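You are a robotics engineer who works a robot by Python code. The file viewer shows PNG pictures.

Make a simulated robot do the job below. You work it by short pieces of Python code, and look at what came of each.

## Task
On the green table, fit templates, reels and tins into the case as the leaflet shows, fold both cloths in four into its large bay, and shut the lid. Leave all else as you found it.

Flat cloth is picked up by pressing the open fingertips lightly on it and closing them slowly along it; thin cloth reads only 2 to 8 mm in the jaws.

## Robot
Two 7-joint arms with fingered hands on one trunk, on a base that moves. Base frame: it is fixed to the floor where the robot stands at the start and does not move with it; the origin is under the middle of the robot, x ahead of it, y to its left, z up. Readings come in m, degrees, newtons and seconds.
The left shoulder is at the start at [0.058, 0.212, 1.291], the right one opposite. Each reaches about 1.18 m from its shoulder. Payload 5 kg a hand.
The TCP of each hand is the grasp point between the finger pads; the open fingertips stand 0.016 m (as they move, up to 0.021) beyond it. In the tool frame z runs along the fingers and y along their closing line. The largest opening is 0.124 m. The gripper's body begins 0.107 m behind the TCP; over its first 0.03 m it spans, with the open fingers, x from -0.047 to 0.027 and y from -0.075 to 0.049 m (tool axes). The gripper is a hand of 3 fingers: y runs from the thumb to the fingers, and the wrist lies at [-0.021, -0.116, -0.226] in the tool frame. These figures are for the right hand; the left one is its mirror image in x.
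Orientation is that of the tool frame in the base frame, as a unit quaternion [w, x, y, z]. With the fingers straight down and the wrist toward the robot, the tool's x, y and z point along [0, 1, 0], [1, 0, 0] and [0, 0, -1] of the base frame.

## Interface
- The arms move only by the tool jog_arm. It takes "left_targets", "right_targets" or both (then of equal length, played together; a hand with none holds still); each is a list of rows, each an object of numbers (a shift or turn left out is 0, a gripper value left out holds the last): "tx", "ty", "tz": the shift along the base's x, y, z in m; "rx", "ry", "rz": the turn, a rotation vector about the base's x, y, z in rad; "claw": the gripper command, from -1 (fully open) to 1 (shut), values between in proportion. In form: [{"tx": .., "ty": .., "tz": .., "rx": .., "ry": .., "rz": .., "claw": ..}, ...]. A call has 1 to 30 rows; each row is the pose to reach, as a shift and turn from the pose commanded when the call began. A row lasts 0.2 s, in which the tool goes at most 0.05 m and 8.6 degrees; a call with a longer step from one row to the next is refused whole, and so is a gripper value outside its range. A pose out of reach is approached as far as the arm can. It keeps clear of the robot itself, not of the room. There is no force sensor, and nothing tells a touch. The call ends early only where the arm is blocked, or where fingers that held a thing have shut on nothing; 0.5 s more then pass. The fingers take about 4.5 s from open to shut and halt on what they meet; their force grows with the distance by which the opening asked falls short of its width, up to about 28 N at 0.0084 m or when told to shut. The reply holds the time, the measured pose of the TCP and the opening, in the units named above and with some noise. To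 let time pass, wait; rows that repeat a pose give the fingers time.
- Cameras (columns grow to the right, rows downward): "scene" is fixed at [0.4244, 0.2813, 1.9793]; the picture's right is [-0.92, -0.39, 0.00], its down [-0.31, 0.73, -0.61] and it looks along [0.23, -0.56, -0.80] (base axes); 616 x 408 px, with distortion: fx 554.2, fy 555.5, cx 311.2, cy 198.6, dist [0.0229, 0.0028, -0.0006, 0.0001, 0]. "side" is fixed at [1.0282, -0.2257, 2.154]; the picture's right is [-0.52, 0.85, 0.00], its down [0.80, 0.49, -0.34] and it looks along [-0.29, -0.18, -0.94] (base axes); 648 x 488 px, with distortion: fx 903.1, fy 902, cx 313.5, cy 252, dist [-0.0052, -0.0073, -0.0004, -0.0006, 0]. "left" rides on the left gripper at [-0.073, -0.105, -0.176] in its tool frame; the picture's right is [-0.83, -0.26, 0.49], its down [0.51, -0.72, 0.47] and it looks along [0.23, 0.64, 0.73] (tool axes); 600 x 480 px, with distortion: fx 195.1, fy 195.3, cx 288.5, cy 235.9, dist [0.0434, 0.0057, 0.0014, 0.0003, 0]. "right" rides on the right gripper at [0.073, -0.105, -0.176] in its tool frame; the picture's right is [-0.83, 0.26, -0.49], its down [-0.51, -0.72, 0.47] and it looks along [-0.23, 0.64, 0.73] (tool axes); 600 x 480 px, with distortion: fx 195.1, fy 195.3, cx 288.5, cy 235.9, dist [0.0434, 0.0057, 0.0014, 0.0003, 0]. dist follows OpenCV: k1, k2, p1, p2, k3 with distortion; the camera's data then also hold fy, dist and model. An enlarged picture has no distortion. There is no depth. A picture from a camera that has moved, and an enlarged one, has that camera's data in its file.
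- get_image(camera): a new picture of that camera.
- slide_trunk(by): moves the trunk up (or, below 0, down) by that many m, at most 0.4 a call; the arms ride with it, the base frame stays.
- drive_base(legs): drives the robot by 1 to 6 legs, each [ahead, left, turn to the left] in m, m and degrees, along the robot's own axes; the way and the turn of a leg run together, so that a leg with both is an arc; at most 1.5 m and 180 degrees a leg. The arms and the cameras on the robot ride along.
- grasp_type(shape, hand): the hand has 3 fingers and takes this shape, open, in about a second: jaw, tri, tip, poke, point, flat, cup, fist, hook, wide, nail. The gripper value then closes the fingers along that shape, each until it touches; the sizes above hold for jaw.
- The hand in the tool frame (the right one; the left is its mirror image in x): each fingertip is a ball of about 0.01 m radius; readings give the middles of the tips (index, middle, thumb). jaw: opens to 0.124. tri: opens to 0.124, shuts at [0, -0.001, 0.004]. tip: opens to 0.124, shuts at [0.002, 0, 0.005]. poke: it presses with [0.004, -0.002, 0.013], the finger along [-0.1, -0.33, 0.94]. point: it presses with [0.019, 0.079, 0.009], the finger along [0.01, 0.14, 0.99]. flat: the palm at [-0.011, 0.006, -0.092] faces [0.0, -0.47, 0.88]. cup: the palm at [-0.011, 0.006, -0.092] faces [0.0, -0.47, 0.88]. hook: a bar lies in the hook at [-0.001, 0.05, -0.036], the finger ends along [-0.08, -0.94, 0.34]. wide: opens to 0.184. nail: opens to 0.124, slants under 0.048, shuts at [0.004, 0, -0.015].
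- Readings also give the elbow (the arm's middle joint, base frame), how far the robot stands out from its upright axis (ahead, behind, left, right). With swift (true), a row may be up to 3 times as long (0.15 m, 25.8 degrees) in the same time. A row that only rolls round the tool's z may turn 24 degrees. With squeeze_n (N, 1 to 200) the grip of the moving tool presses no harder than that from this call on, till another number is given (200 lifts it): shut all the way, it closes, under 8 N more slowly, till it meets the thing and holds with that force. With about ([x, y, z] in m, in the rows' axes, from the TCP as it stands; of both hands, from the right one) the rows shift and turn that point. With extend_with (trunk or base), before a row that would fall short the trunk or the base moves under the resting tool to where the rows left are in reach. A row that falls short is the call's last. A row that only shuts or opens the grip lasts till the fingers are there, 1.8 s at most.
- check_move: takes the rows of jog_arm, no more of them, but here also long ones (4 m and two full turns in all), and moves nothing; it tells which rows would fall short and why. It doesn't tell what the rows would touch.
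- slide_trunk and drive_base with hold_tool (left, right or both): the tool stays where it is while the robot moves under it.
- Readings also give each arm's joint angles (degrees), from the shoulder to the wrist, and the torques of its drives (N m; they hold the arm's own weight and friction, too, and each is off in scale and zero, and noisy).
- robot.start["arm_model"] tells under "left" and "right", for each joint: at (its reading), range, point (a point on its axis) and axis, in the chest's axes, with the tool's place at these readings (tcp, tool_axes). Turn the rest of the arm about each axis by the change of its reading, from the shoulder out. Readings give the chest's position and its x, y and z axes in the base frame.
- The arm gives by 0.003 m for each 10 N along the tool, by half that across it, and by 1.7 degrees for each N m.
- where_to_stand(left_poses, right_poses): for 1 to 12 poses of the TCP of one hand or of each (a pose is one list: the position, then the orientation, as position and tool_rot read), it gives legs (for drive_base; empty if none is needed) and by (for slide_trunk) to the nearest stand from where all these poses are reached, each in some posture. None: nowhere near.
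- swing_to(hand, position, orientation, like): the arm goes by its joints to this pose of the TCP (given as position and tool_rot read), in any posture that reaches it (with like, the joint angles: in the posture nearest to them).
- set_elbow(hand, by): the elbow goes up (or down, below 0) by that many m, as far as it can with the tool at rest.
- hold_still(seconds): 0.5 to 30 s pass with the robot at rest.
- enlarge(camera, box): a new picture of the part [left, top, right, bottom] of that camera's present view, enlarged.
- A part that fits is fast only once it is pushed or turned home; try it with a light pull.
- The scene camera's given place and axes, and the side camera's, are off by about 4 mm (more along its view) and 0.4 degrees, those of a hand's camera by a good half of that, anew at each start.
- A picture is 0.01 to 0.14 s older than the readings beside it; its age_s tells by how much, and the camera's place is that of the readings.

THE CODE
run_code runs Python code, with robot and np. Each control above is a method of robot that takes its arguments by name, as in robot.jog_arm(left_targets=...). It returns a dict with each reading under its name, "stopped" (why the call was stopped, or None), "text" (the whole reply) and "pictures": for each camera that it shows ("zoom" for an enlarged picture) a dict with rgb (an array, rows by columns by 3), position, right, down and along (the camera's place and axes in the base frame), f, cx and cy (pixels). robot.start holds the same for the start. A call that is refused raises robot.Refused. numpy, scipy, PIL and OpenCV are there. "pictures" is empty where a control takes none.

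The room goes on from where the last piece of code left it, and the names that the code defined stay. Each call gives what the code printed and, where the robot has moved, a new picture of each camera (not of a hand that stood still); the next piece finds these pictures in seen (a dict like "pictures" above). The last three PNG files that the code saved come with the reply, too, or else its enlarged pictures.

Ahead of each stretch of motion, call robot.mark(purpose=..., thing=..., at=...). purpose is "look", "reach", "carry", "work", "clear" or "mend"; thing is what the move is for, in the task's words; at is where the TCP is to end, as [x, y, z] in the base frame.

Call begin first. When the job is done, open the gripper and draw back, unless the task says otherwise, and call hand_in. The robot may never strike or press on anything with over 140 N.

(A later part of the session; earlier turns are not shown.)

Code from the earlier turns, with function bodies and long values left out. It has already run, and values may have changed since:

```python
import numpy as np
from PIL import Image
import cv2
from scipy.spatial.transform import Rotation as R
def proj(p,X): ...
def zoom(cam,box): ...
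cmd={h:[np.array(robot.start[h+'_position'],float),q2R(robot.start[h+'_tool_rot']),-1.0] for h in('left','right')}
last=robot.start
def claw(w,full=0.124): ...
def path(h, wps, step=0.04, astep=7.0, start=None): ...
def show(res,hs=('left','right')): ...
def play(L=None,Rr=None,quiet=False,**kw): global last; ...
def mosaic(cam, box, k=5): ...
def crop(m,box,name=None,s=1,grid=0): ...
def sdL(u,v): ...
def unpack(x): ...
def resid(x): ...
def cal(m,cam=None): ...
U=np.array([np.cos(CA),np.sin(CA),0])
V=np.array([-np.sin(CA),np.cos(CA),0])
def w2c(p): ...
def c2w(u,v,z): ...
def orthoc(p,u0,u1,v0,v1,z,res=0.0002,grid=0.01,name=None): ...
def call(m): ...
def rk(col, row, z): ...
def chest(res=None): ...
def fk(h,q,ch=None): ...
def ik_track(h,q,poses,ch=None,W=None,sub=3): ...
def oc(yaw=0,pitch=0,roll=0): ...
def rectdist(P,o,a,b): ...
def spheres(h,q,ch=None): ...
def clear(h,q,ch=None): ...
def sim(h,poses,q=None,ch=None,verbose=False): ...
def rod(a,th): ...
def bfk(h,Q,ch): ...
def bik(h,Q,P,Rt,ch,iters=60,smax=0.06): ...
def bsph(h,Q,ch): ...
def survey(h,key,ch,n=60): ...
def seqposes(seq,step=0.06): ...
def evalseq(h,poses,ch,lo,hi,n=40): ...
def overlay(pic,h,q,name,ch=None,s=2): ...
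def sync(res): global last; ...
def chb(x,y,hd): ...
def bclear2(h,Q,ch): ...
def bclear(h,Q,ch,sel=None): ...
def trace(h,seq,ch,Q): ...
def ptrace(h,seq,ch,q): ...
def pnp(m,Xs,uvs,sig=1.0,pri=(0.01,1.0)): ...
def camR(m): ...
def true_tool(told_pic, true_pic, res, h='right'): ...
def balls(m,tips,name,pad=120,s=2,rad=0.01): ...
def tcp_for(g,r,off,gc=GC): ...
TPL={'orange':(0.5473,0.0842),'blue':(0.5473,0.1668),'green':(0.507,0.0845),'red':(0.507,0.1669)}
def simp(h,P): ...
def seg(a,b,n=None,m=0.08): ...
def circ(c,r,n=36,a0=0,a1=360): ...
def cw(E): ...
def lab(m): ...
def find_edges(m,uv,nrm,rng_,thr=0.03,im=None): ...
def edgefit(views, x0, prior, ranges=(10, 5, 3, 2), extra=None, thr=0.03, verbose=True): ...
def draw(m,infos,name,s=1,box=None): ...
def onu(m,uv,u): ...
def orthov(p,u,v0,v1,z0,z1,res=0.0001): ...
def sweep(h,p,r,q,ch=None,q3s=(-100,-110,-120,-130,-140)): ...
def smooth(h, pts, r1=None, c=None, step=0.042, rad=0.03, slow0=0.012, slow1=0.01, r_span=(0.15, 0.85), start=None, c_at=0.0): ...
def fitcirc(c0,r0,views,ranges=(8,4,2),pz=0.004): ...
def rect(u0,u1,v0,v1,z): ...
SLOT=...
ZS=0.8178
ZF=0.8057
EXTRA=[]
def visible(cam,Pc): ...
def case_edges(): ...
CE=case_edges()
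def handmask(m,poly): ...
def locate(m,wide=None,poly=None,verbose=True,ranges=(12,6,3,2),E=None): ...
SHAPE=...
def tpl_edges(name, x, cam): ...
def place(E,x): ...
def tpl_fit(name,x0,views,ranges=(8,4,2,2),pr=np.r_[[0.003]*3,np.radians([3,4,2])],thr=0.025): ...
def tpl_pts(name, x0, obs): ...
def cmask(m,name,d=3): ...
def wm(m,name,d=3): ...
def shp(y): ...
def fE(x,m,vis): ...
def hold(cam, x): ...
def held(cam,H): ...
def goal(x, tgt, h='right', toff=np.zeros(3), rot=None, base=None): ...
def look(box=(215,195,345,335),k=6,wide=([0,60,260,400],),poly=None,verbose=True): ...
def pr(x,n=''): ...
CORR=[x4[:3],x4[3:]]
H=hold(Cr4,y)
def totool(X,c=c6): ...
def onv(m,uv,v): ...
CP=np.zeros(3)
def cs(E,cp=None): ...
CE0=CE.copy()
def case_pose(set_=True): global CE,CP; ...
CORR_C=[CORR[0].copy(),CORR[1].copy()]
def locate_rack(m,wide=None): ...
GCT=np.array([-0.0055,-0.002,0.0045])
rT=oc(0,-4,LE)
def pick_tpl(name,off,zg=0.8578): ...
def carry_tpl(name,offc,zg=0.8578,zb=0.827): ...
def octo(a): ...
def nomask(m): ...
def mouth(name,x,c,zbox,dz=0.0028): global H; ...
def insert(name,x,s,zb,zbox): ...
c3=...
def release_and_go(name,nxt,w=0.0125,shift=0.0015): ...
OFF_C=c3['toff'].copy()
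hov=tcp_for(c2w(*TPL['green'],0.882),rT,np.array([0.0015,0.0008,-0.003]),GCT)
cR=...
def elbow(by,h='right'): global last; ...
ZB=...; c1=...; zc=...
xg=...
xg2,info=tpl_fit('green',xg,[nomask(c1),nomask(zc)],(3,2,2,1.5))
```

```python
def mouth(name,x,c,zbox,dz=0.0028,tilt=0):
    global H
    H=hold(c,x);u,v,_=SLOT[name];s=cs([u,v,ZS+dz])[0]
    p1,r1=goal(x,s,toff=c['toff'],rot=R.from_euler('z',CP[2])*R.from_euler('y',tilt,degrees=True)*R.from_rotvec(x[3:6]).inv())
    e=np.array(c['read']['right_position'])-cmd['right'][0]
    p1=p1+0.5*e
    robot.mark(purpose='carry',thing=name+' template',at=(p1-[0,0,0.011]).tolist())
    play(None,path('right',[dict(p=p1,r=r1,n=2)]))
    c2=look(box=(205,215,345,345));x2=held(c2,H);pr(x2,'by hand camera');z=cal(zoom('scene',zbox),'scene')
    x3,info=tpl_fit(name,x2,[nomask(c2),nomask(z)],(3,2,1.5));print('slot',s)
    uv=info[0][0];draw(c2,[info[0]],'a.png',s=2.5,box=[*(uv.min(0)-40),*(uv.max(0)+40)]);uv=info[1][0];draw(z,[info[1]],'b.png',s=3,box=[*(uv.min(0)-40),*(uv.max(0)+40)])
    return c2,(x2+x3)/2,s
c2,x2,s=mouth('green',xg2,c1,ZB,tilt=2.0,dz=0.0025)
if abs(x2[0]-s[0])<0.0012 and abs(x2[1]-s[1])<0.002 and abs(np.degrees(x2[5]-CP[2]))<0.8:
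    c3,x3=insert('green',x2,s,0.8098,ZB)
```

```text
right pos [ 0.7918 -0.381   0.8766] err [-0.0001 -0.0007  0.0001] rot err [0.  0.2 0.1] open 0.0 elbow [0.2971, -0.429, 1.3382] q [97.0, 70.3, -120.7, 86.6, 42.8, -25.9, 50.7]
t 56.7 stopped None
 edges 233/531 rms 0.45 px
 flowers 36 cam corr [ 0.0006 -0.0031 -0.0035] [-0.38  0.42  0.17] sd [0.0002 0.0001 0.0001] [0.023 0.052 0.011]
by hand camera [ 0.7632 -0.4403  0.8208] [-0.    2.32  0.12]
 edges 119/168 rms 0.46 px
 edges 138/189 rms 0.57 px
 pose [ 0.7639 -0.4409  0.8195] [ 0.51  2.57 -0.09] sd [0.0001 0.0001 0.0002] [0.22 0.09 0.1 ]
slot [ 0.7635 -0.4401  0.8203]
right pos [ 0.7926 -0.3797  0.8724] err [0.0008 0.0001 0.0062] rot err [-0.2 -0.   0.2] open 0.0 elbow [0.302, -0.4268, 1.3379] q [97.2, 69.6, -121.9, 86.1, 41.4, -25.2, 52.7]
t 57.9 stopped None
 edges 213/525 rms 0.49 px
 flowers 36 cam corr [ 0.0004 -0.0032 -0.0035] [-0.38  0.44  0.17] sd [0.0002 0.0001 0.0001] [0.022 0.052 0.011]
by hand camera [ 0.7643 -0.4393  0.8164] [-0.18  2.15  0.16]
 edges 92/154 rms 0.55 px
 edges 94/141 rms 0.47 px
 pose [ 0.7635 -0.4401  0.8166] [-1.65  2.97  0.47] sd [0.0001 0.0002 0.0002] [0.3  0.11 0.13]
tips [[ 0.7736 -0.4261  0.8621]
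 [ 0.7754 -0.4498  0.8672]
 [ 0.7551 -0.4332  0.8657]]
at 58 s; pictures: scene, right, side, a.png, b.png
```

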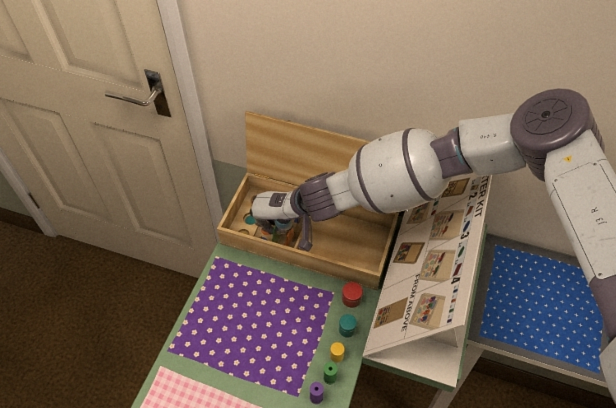

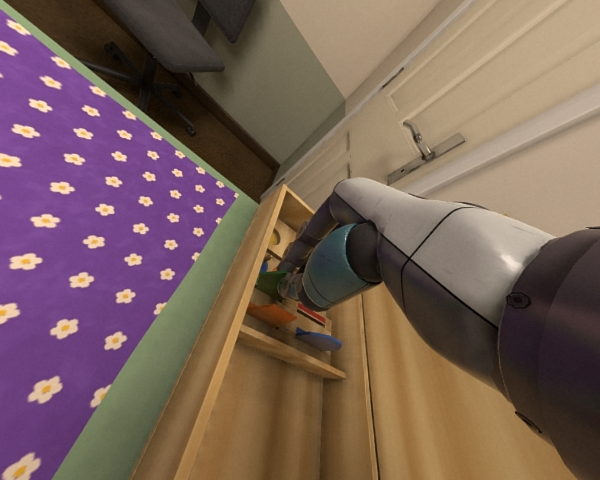

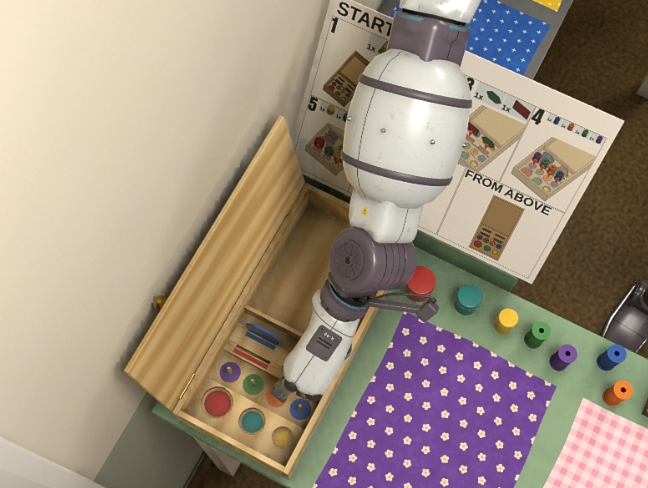

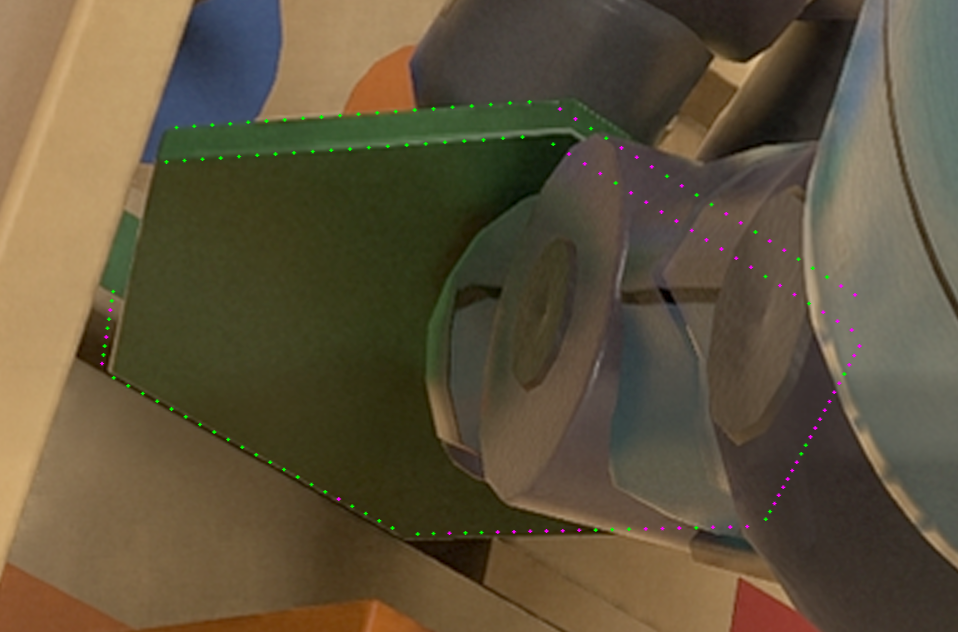

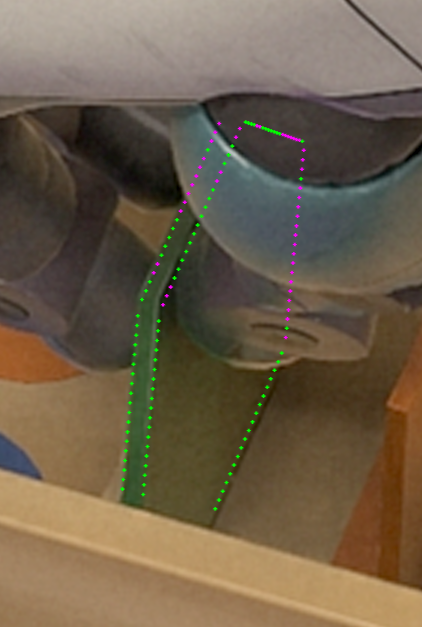

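```python
uv=proj(c3,cw(place(tpl_edges('green',x3,c3),x3))[:,:3])
cc=crop(c3,[250,400,480,560],s=5);im=(255*(cc['rgb']/255.)**0.55).astype(np.uint8)
u,v,l=SLOT['green']
for p in proj(cc,cw(cs(rect(u-0.00237,u+0.00237,v-l/2,v+l/2,ZS)))[:,:3]): cv2.circle(im,tuple(p.round().astype(int)),2,(0,255,255),-1)
Image.fromarray(im).save('a.png')
print(last['right_joint torques'],last['right_fingertips'])
```

```text
[19.52, -1.7, 8.73, 1.21, 0.49, -0.05, -0.05] [[0.008, 0.0063, 0.0055], [-0.0161, 0.0095, 0.0055], [-0.0007, -0.0116, 0.0025]]
at 58 s; pictures: a.png
```

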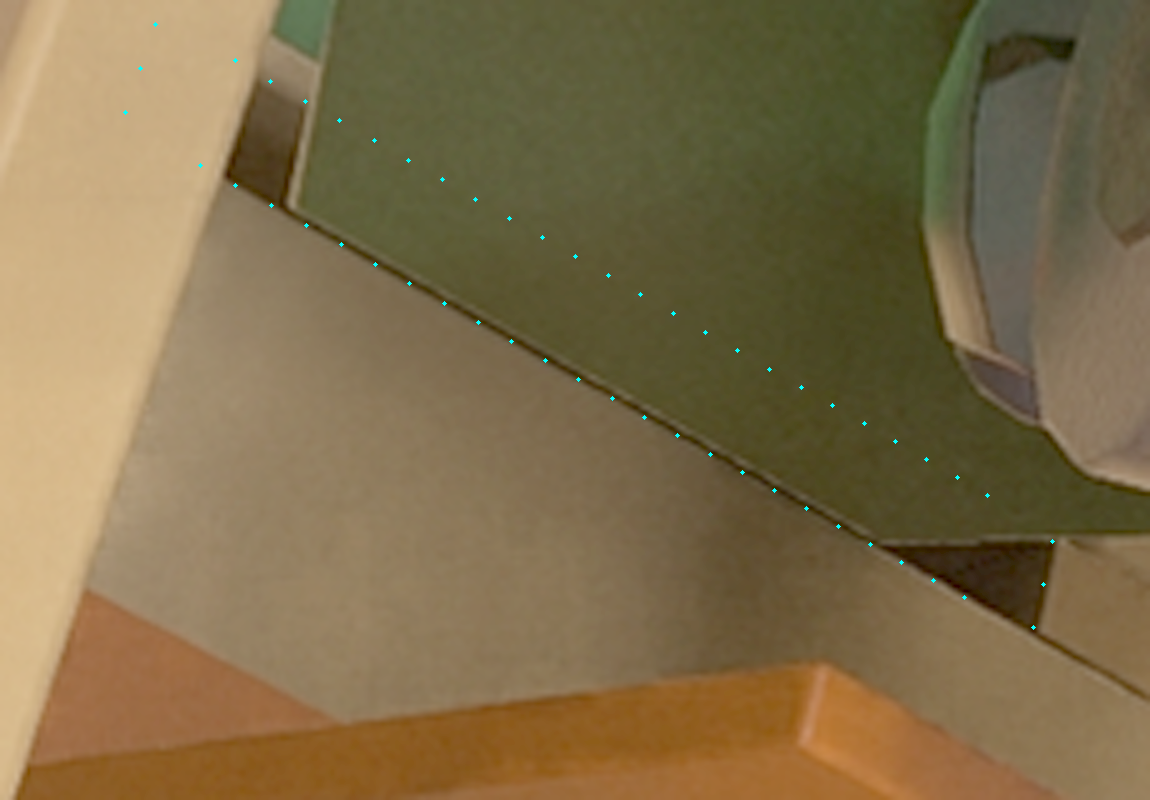

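```python
p0=cmd['right'][0];p1=p0+[0,0,0.0082]+0.0009*U
robot.mark(purpose='mend',thing='green template',at=p1.tolist())
play(None,path('right',[dict(p=p1,n=2)]))
c2=look(box=(205,215,345,345));x2=held(c2,H);pr(x2,'by hand camera, no slip');z=cal(zoom('scene',ZB),'scene')
x3,info=tpl_fit('green',x2+[0,0,0.001,0,0.01,0],[nomask(c2),nomask(z)],(6,4,2,1.5));print('slot',s)
uv=info[0][0];draw(c2,[info[0]],'a.png',s=3,box=[*(uv.min(0)-40),*(uv.max(0)+40)]);uv=info[1][0];draw(z,[info[1]],'b.png',s=4,box=[*(uv.min(0)-40),*(uv.max(0)+40)])
```

```text
right pos [ 0.793  -0.3798  0.8745] err [ 0.0003 -0.      0.0001] rot err [-0.   0.1  0.1] open 0.0 elbow [0.3009, -0.428, 1.339] q [97.7, 69.9, -121.9, 86.5, 42.2, -25.6, 51.8]
t 58.8 stopped None
 edges 228/530 rms 0.47 px
 flowers 36 cam corr [ 0.0005 -0.0032 -0.0038] [-0.38  0.4   0.17] sd [0.0002 0.0001 0.0001] [0.022 0.053 0.011]
by hand camera, no slip [ 0.7643 -0.4391  0.8185] [-0.09  2.3   0.17]
 edges 112/168 rms 0.47 px
 edges 103/144 rms 0.48 px
 pose [ 0.7637 -0.4393  0.8191] [0.21 2.96 0.77] sd [0.0001 0.0002 0.0002] [0.22 0.09 0.12]
slot [ 0.7635 -0.4401  0.8203]
at 59 s; pictures: scene, side, a.png, b.png
```

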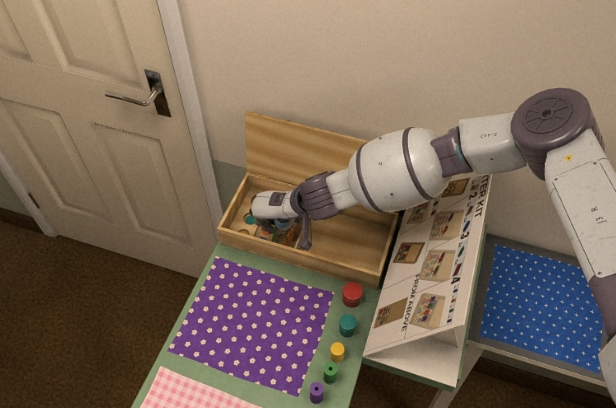

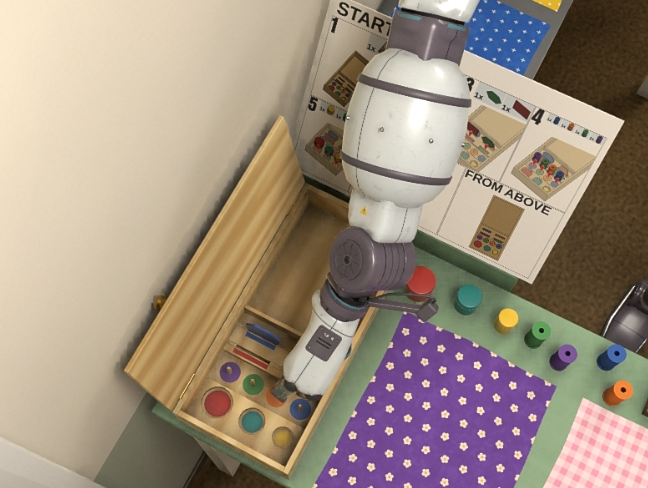

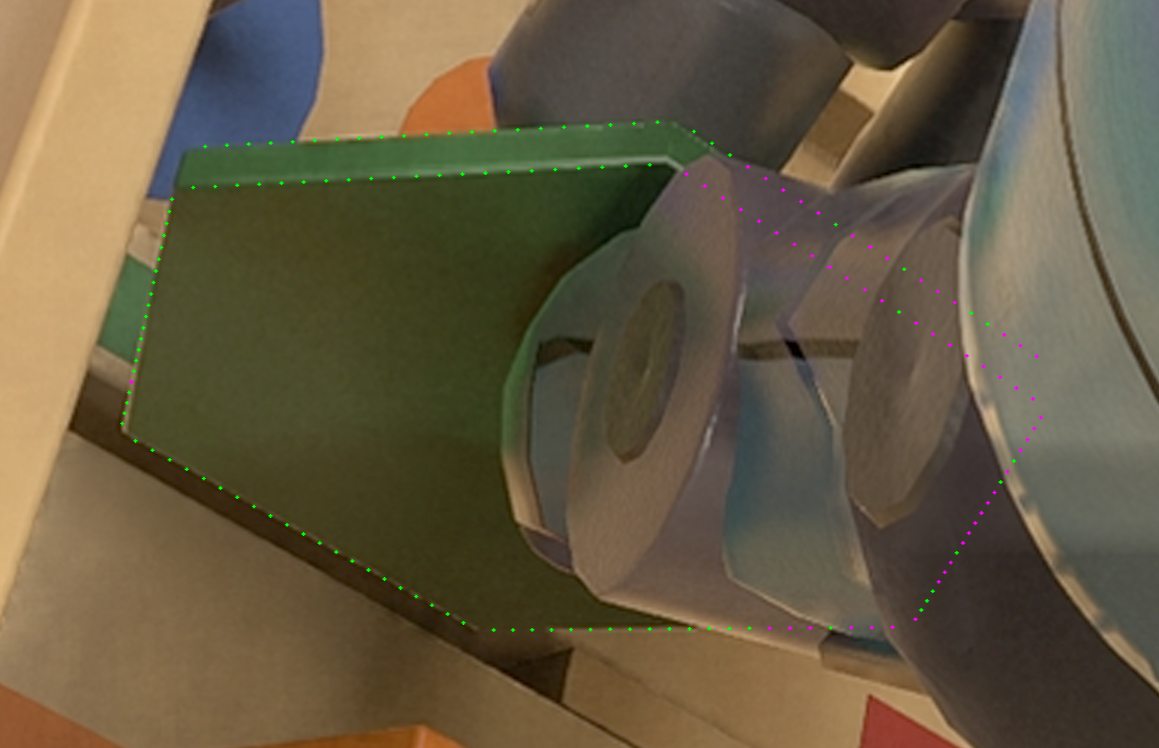

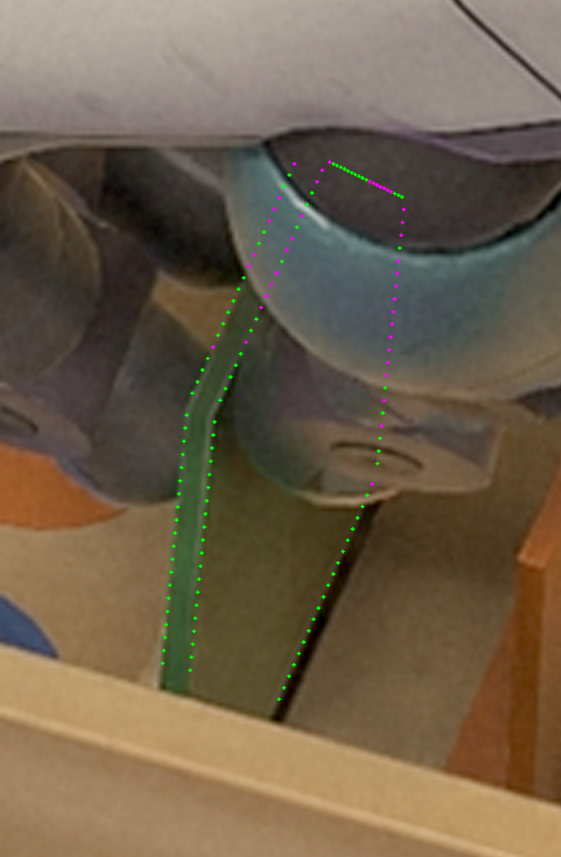

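```python
H=hold(c2,x3);p0=cmd['right'][0]
robot.mark(purpose='carry',thing='green template',at=(p0-[0,0,0.009]).tolist())
res=play(None,path('right',[dict(p=p0-0.0004*V-[0,0,0.004],n=2)]))
if res['right_position'][2]-cmd['right'][0][2]<0.0011:
    res=play(None,path('right',[dict(p=p0-0.0006*V-[0,0,0.009],n=2)]))
c3=look(box=(205,215,345,345));x2=held(c3,H);pr(x2,'by hand camera, no slip');z=cal(zoom('scene',ZB),'scene')
x3,info=tpl_fit('green',x2,[nomask(c3),nomask(z)],(3,2,1.5))
uv=info[0][0];draw(c3,[info[0]],'a.png',s=3,box=[*(uv.min(0)-40),*(uv.max(0)+40)]);uv=info[1][0];draw(z,[info[1]],'b.png',s=4,box=[*(uv.min(0)-40),*(uv.max(0)+60)])
print('tips',w2c(c3['tool'][0]+c3['tool'][1].apply(last['right_fingertips'])))
```

```text
right pos [ 0.7929 -0.3795  0.8711] err [0.0001 0.0007 0.0007] rot err [-0.   0.1  0.1] open 0.0 elbow [0.302, -0.4271, 1.3381] q [97.1, 69.7, -121.7, 86.2, 41.8, -25.3, 52.3]
t 59.5 stopped None
right pos [ 0.7928 -0.3804  0.8654] err [ 0. -0.  0.] rot err [-0.1  0.2  0.1] open 0.0 elbow [0.304, -0.426, 1.335] q [96.3, 69.4, -121.4, 85.7, 41.2, -24.9, 52.9]
t 60.4 stopped None
 edges 177/517 rms 0.48 px
 flowers 36 cam corr [ 0.0004 -0.003  -0.0038] [-0.39  0.42  0.17] sd [0.0002 0.0001 0.0001] [0.022 0.052 0.011]
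by hand camera, no slip [ 0.7633 -0.4401  0.8099] [0.25 2.98 0.77]
 edges 65/117 rms 0.40 px
 edges 71/118 rms 0.54 px
 pose [ 0.7633 -0.4403  0.8097] [-0.07  3.05  0.73] sd [0.0002 0.0003 0.0002] [0.33 0.18 0.13]
tips [[ 0.7737 -0.4267  0.8548]
 [ 0.7755 -0.4504  0.8599]
 [ 0.7568 -0.4334  0.8567]]
at 60 s; pictures: scene, right, side, a.png, b.png
```

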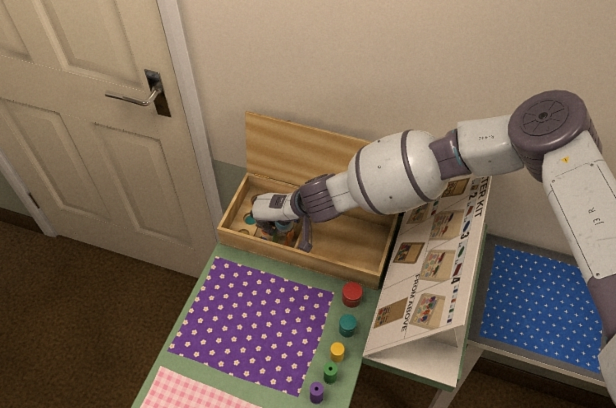

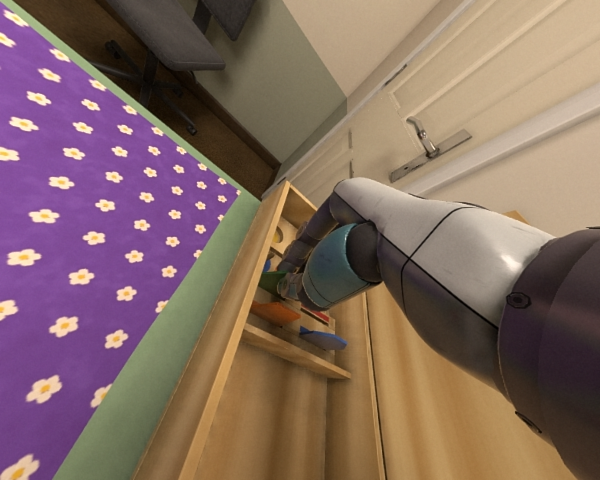

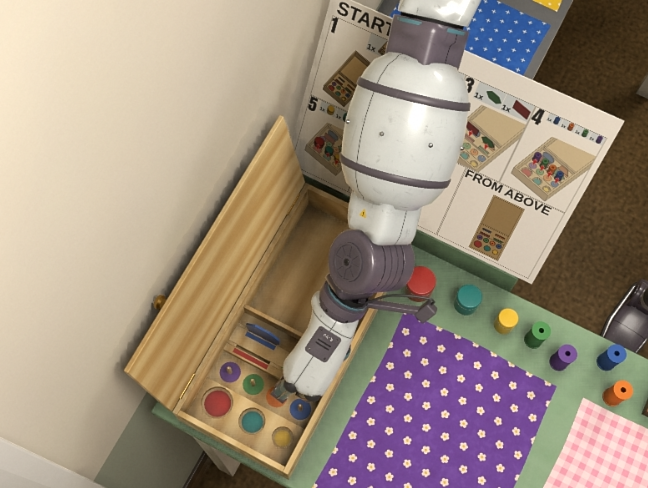

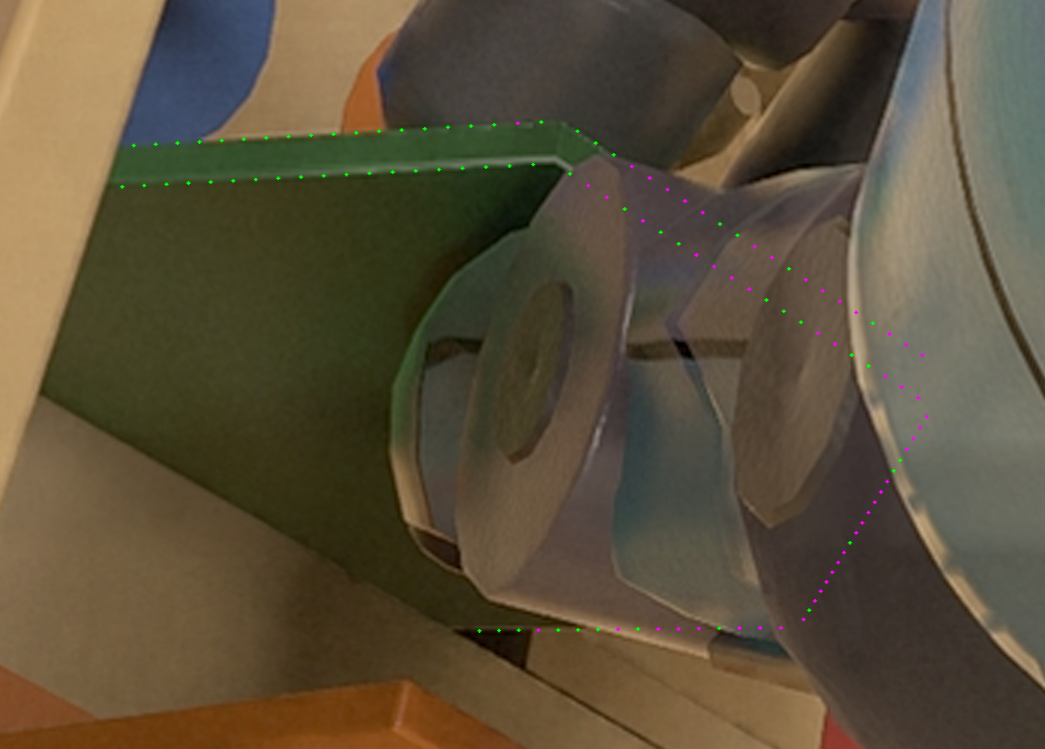

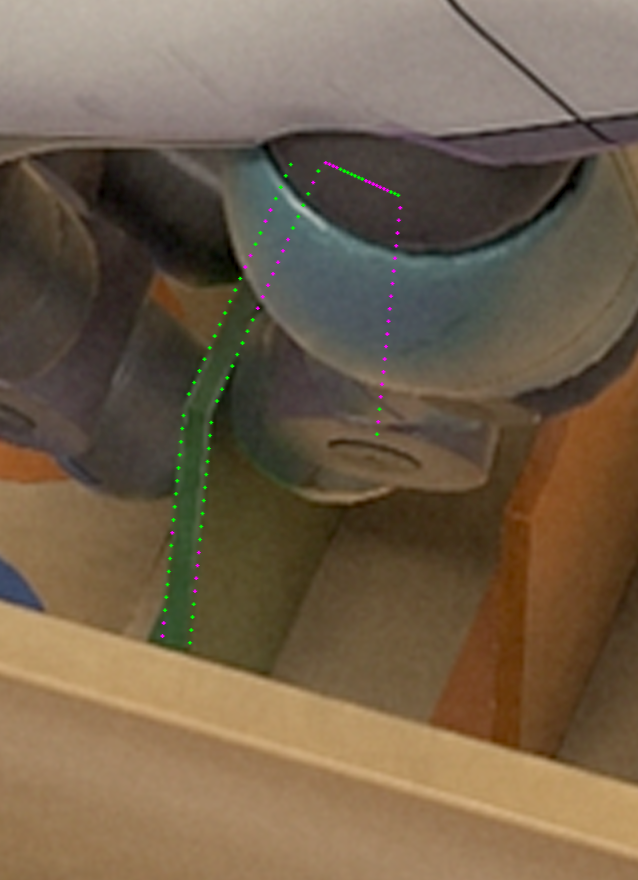

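```python
OFF_C=c3['toff'].copy()
hov=tcp_for(c2w(*TPL['red'],0.882),rT,np.array([0.0015,0.001,-0.0037]),GCT)
def case_pose(set_=True):
    global CP,CE
    a=cal(mosaic('side',[195,315,330,455],4),'side');Ev=CE0[visible(a,CE0[:,:3])]
    x,s,info=edgefit([(a,lambda x:(a,cw(cs(Ev,x))))],CP,np.array([0.004,0.004,0.03]),(8,5,3,2))
    print('case shift',x[:2].round(5),'turn',np.degrees(x[2]).round(2));a['inf']=info[0]
    if set_: CP=x;CE=cs(CE0)
    return a
if release_and_go('green',(hov,rT,0.018,'red template'),shift=0.001):
    EXTRA+=[((0.762,-0.467,0.81),(0.765,-0.413,0.848)),((0.762,-0.456,0.81),(0.765,-0.424,0.862))]
    a=case_pose()
    zc=cal(zoom('scene',[235,180,338,248]),'scene');u,v,_=SLOT['green'];x0=np.r_[cs([u,v,ZF])[0],0,0,CP[2]]
    xo,info=tpl_fit('green',x0,[a,zc],(6,3,2));print(x0[:3]);draw(a,[info[0]],'b.png');draw(zc,[info[1]],'c.png',s=1.5)
    Mr=mosaic('right',[160,190,380,400],5);Mr['read']=dict(last)
    cR=locate_rack(Mr,[zoom('right',[340,270,440,400])]);draw(cR,[cR['inf']],'a.png',box=[0,100,1100,900])
```

```text
right pos [ 0.7936 -0.38    0.8657] err [-0.0002  0.0003  0.0003] rot err [-0.   0.1  0.1] open 0.0088 elbow [0.304, -0.426, 1.335] q [96.3, 69.3, -121.4, 85.6, 41.2, -24.9, 52.9]
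t 61.4 stopped None
[[0.0077, 0.014, 0.0047], [-0.0157, 0.0149, 0.0052], [-0.0019, -0.0181, 0.0037]]
sim right clear [0.093 0.049 0.14  0.2  ] margin 6 j4 err 0.0001 q [  80.   28. -114.  135.   17. -105.  105.]
right pos [0.4956 0.2035 0.8891] err [ 0.0002 -0.0003  0.    ] rot err [ 0.3  0.2 -0.3] open 0.0157 elbow [0.5099, -0.1872, 1.1981] q [79.0, 28.3, -114.1, 134.7, 17.5, -104.8, 104.8]
t 66.1 stopped None
[[0.3316 0.0535 0.3267 0.1999]]
 edges 674/674 rms 0.17 px
case shift [-0.0013  0.0003] turn 0.13
 edges 146/159 rms 0.50 px
 edges 104/111 rms 0.39 px
 pose [ 0.7635 -0.4388  0.8051] [ 0.45 -0.47  0.37] sd [0.0001 0.0003 0.0002] [0.45 0.15 0.11]
[ 0.7635 -0.4401  0.8057]
 edges 322/498 rms 0.52 px
 flowers 43 cam corr [ 0.0013  0.0019 -0.0042] [-0.4  -0.08  0.1 ] sd [0.0001 0.0001 0.0002] [0.021 0.032 0.008]
tool off [ 0.0017  0.001  -0.0033] tips [[0.529, 0.1793, 0.88], [0.5283, 0.1569, 0.8863], [0.4895, 0.1724, 0.8804]]
at 66 s; pictures: scene, right, side, b.png, c.png, a.png
```

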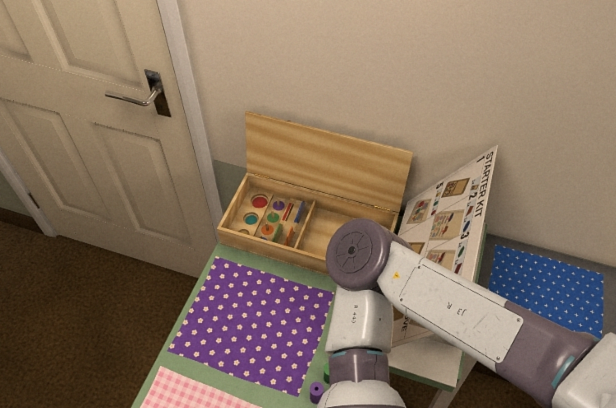

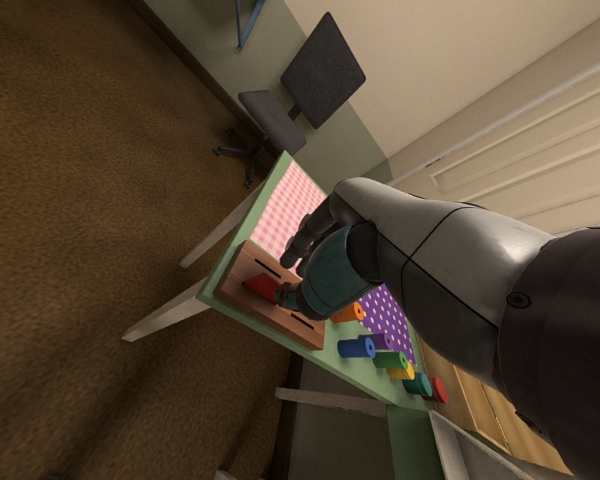

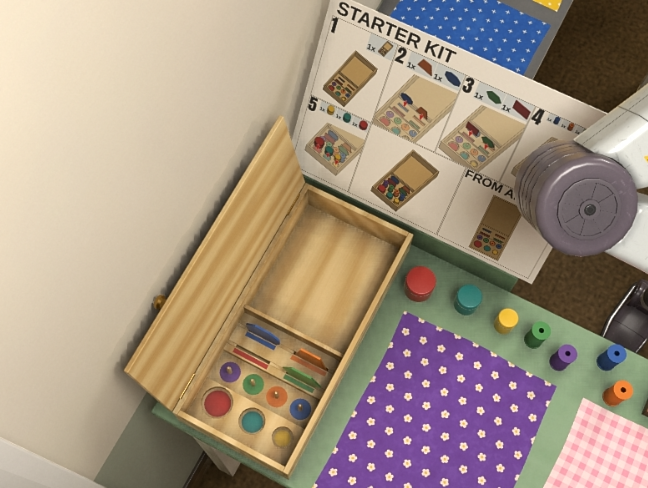

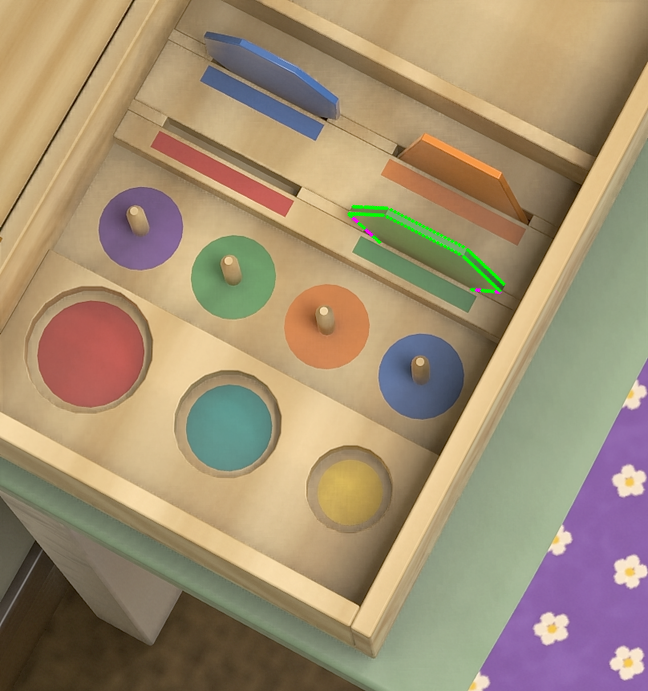

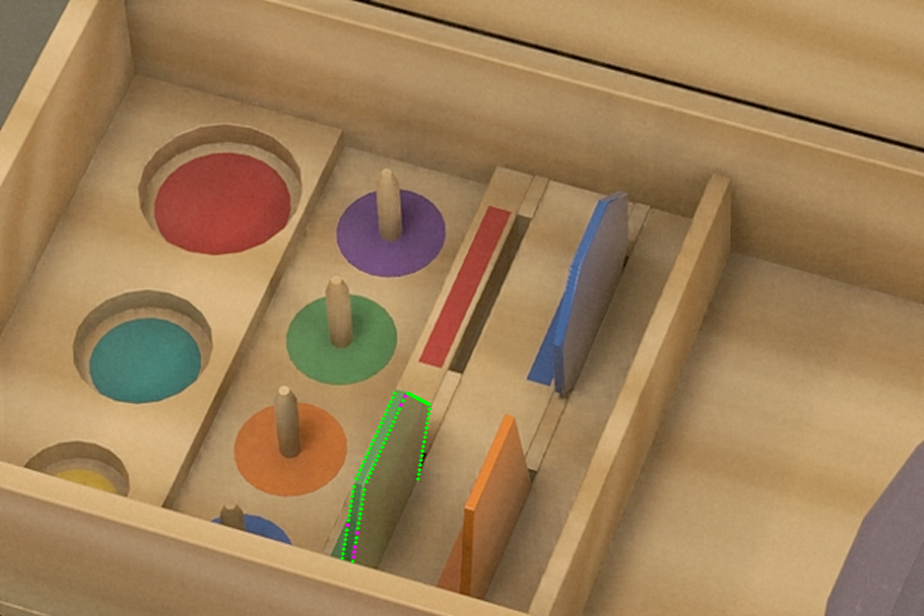

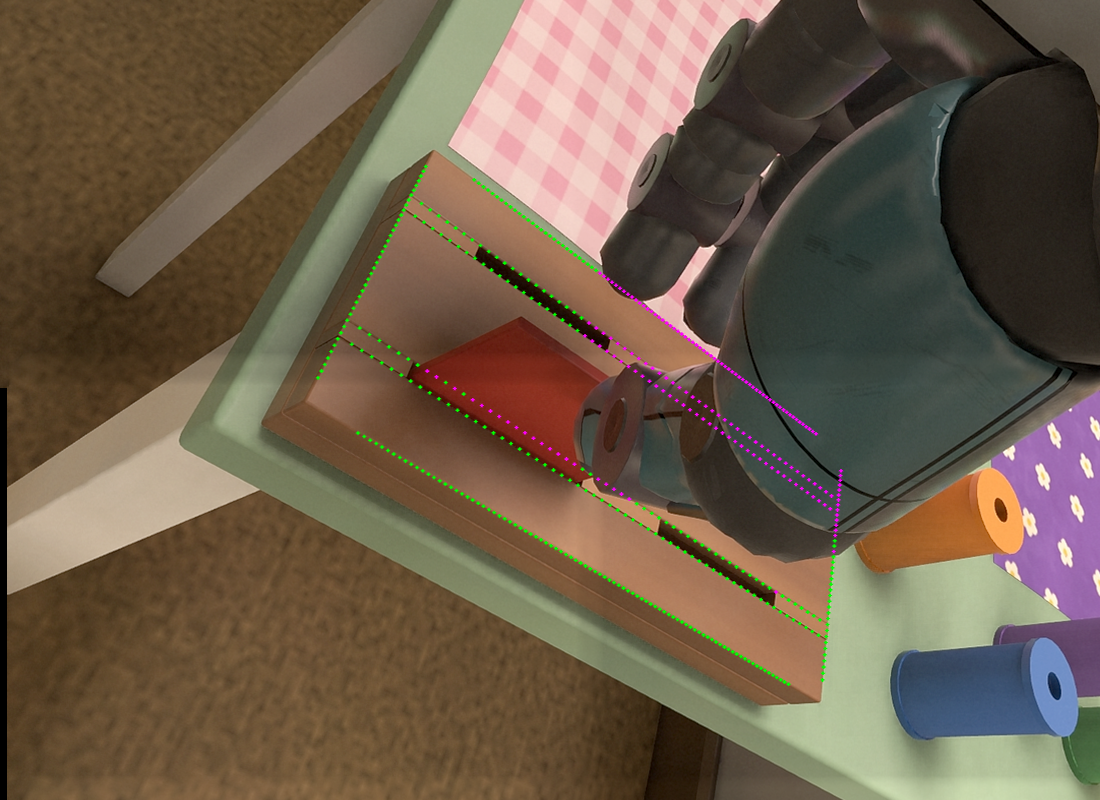

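```python
SHAPE['red']=[(0.0279,0),(0.0279,0.0558),(-0.0279,0.0558),(-0.0279,0)]
pick_tpl('red',cR['toff'],zg=0.858)
if carry_tpl('red',OFF_C+[0,-0.0005,-0.0003],zg=0.858,zb=0.826):
    c1=None;CORR[0],CORR[1]=CORR_C
    c1=look(box=(205,215,345,345));draw(c1,[c1['inf']],'a.png')
    ZB=[235,168,338,236];zc=cal(zoom('scene',ZB),'scene');Image.fromarray(zc['rgb']).save('c.png')
```

```text
right pos [0.4948 0.204  0.8648] err [-0.0004  0.0002  0.0001] rot err [ 0.3  0.2 -0.2] open 0.0021 elbow [0.508, -0.184, 1.188] q [78.0, 27.8, -115.9, 132.6, 15.5, -103.3, 105.7]
t 68.6 stopped None
[[0.0085, 0.0077, 0.0054], [-0.0152, 0.0104, 0.0042], [0.0003, -0.0095, 0.0028]]
sim right clear [0.084 0.051 0.062 0.189] margin 3 j4 err 0.0001 q [  98.   70. -124.   76.   65.  -17.   25.]
right pos [ 0.7988 -0.4632  0.8824] err [ 0.0008 -0.0003  0.0007] rot err [ 0.  -0.  -0.2] open 0.0021 elbow [0.2951, -0.4298, 1.3402] q [97.7, 70.5, -122.6, 76.0, 65.3, -17.2, 24.6]
t 73.7 stopped None
[[0.0079, 0.0081, 0.0053], [-0.0144, 0.0083, 0.0045], [0.0003, -0.0095, 0.0028]] [[0.0944 0.0695 0.0616 0.206 ]]
 edges 267/475 rms 0.45 px
 flowers 17 cam corr [-0.0001 -0.0038 -0.0039] [-0.35  0.47  0.19] sd [0.0002 0.0002 0.0002] [0.034 0.053 0.021]
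at 74 s; pictures: scene, right, side, a.png, c.png
```

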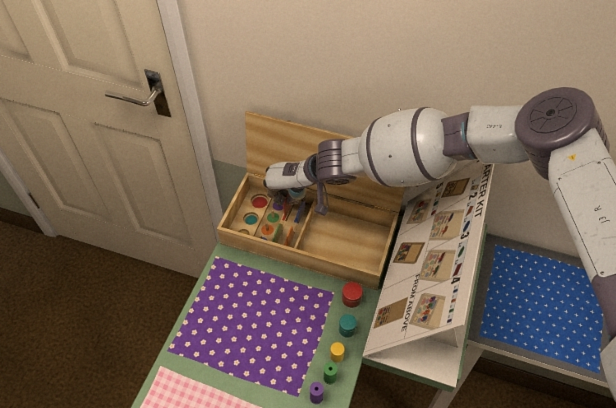

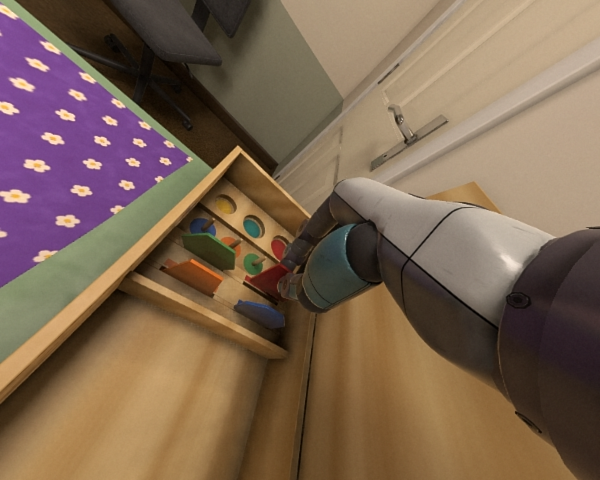

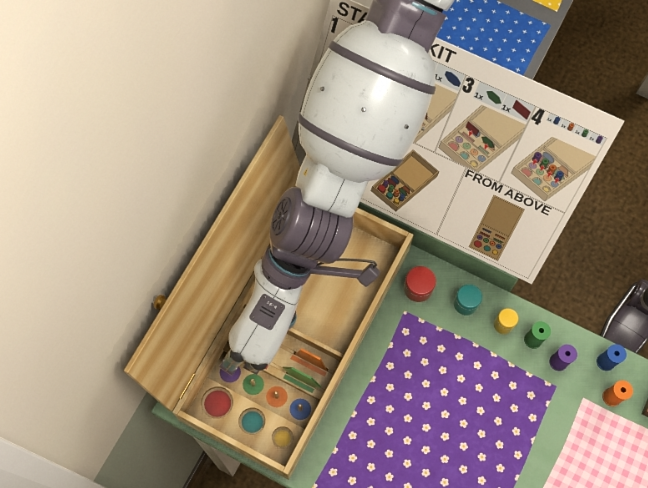

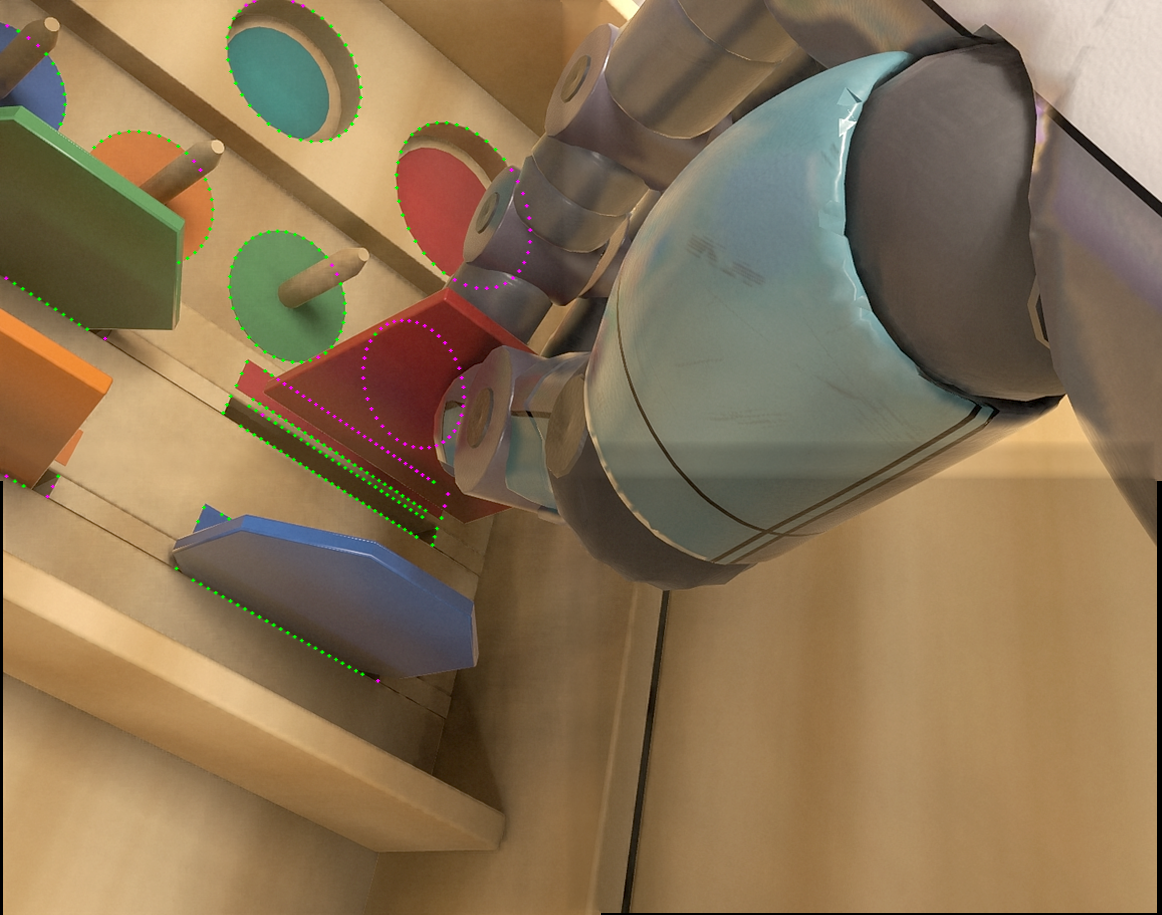

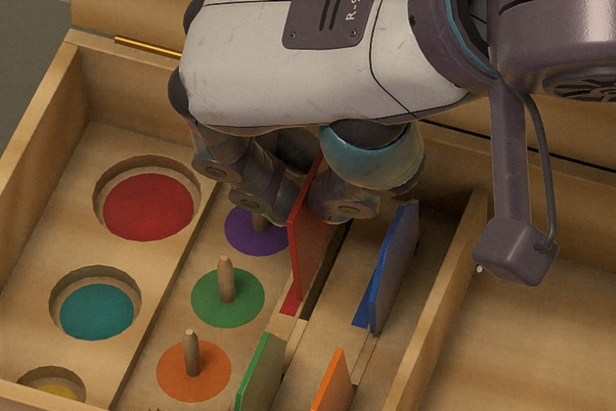

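```python
xg=tpl_pts('red',np.r_[0.766,-0.523,0.827,0,0,0],[(c1,0,-1,(265,394)),(c1,1,-1,(445,300)),(c1,1,1,(448,286)),(c1,3,-1,(465,523)),(zc,0,-1,(300,301)),(zc,1,1,(287,222))])
xg2,info=tpl_fit('red',xg,[nomask(c1),nomask(zc)],(3,2,2,1.5))
draw(c1,[info[0]],'a.png',s=3,box=[240,260,580,550]);draw(zc,[info[1]],'b.png',s=4,box=[240,140,380,330])
```

```text
pts [ 0.766  -0.5235  0.8283] [-0.4   1.78  0.08] [-0.9 -1.  -0.8  0.2  0.2  0.6  0.6  0.1  1.5 -0.4 -1.6 -1.7]
 edges 140/222 rms 0.49 px
 edges 168/222 rms 0.53 px
 pose [ 0.7657 -0.5231  0.829 ] [-0.59  1.74  0.38] sd [0.0001 0.0001 0.0001] [0.12 0.07 0.09]
at 74 s; pictures: a.png, b.png
```

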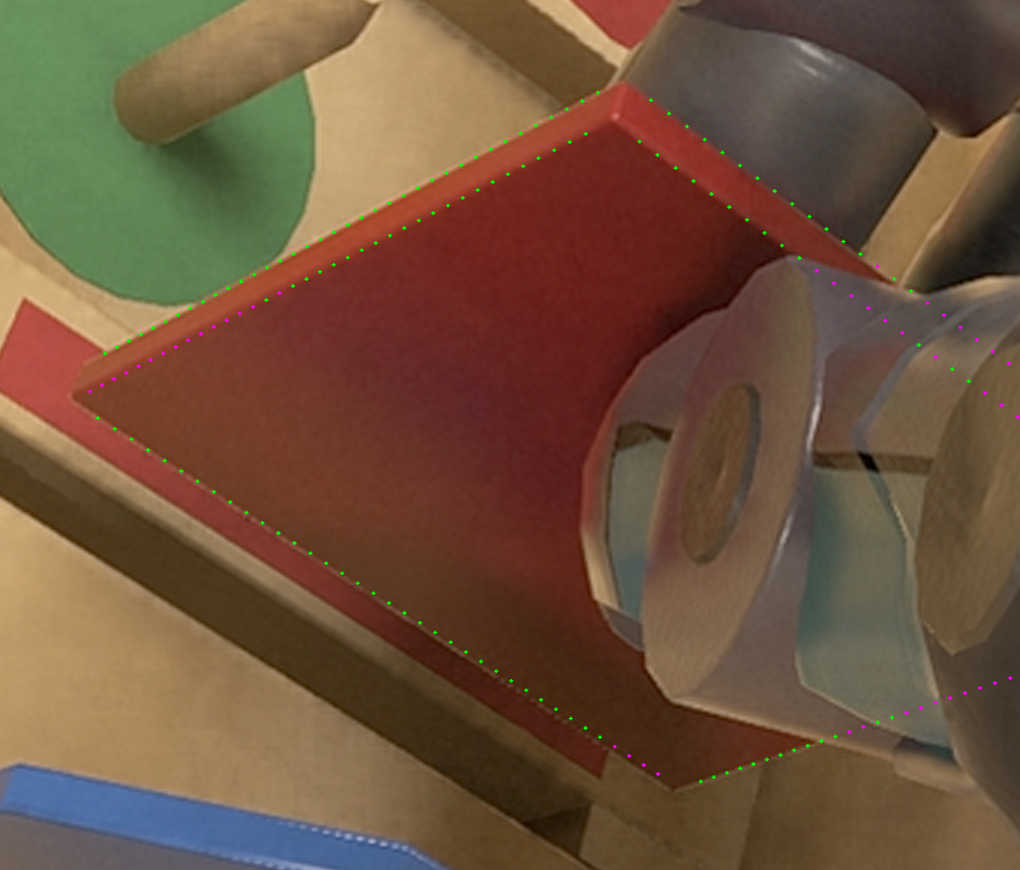

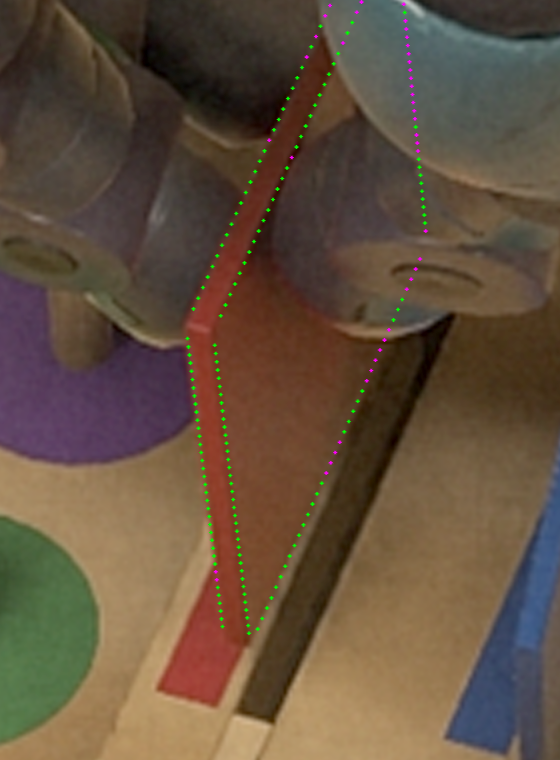

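```python
c2,x2,s=mouth('red',xg2,c1,ZB,tilt=1.8,dz=0.002)
```

```text
right pos [ 0.7964 -0.463   0.8731] err [-0.0001  0.0002  0.0002] rot err [-0.2  0.1  0.1] open 0.0021 elbow [0.294, -0.43, 1.3319] q [94.7, 70.6, -119.6, 75.4, 66.3, -17.1, 23.0]
t 74.5 stopped None
 edges 207/468 rms 0.47 px
 flowers 19 cam corr [ 0.     -0.0039 -0.0037] [-0.34  0.52  0.21] sd [0.0002 0.0002 0.0001] [0.033 0.047 0.019]
by hand camera [ 0.7627 -0.5224  0.8198] [-0.12  1.97  0.38]
 edges 152/222 rms 0.54 px
 edges 178/222 rms 0.53 px
 pose [ 0.7626 -0.522   0.8194] [0.5  2.25 0.31] sd [0.0001 0.0001 0.0001] [0.11 0.06 0.08]
slot [ 0.7637 -0.5226  0.8198]
at 75 s; pictures: scene, right, side, a.png, b.png
```

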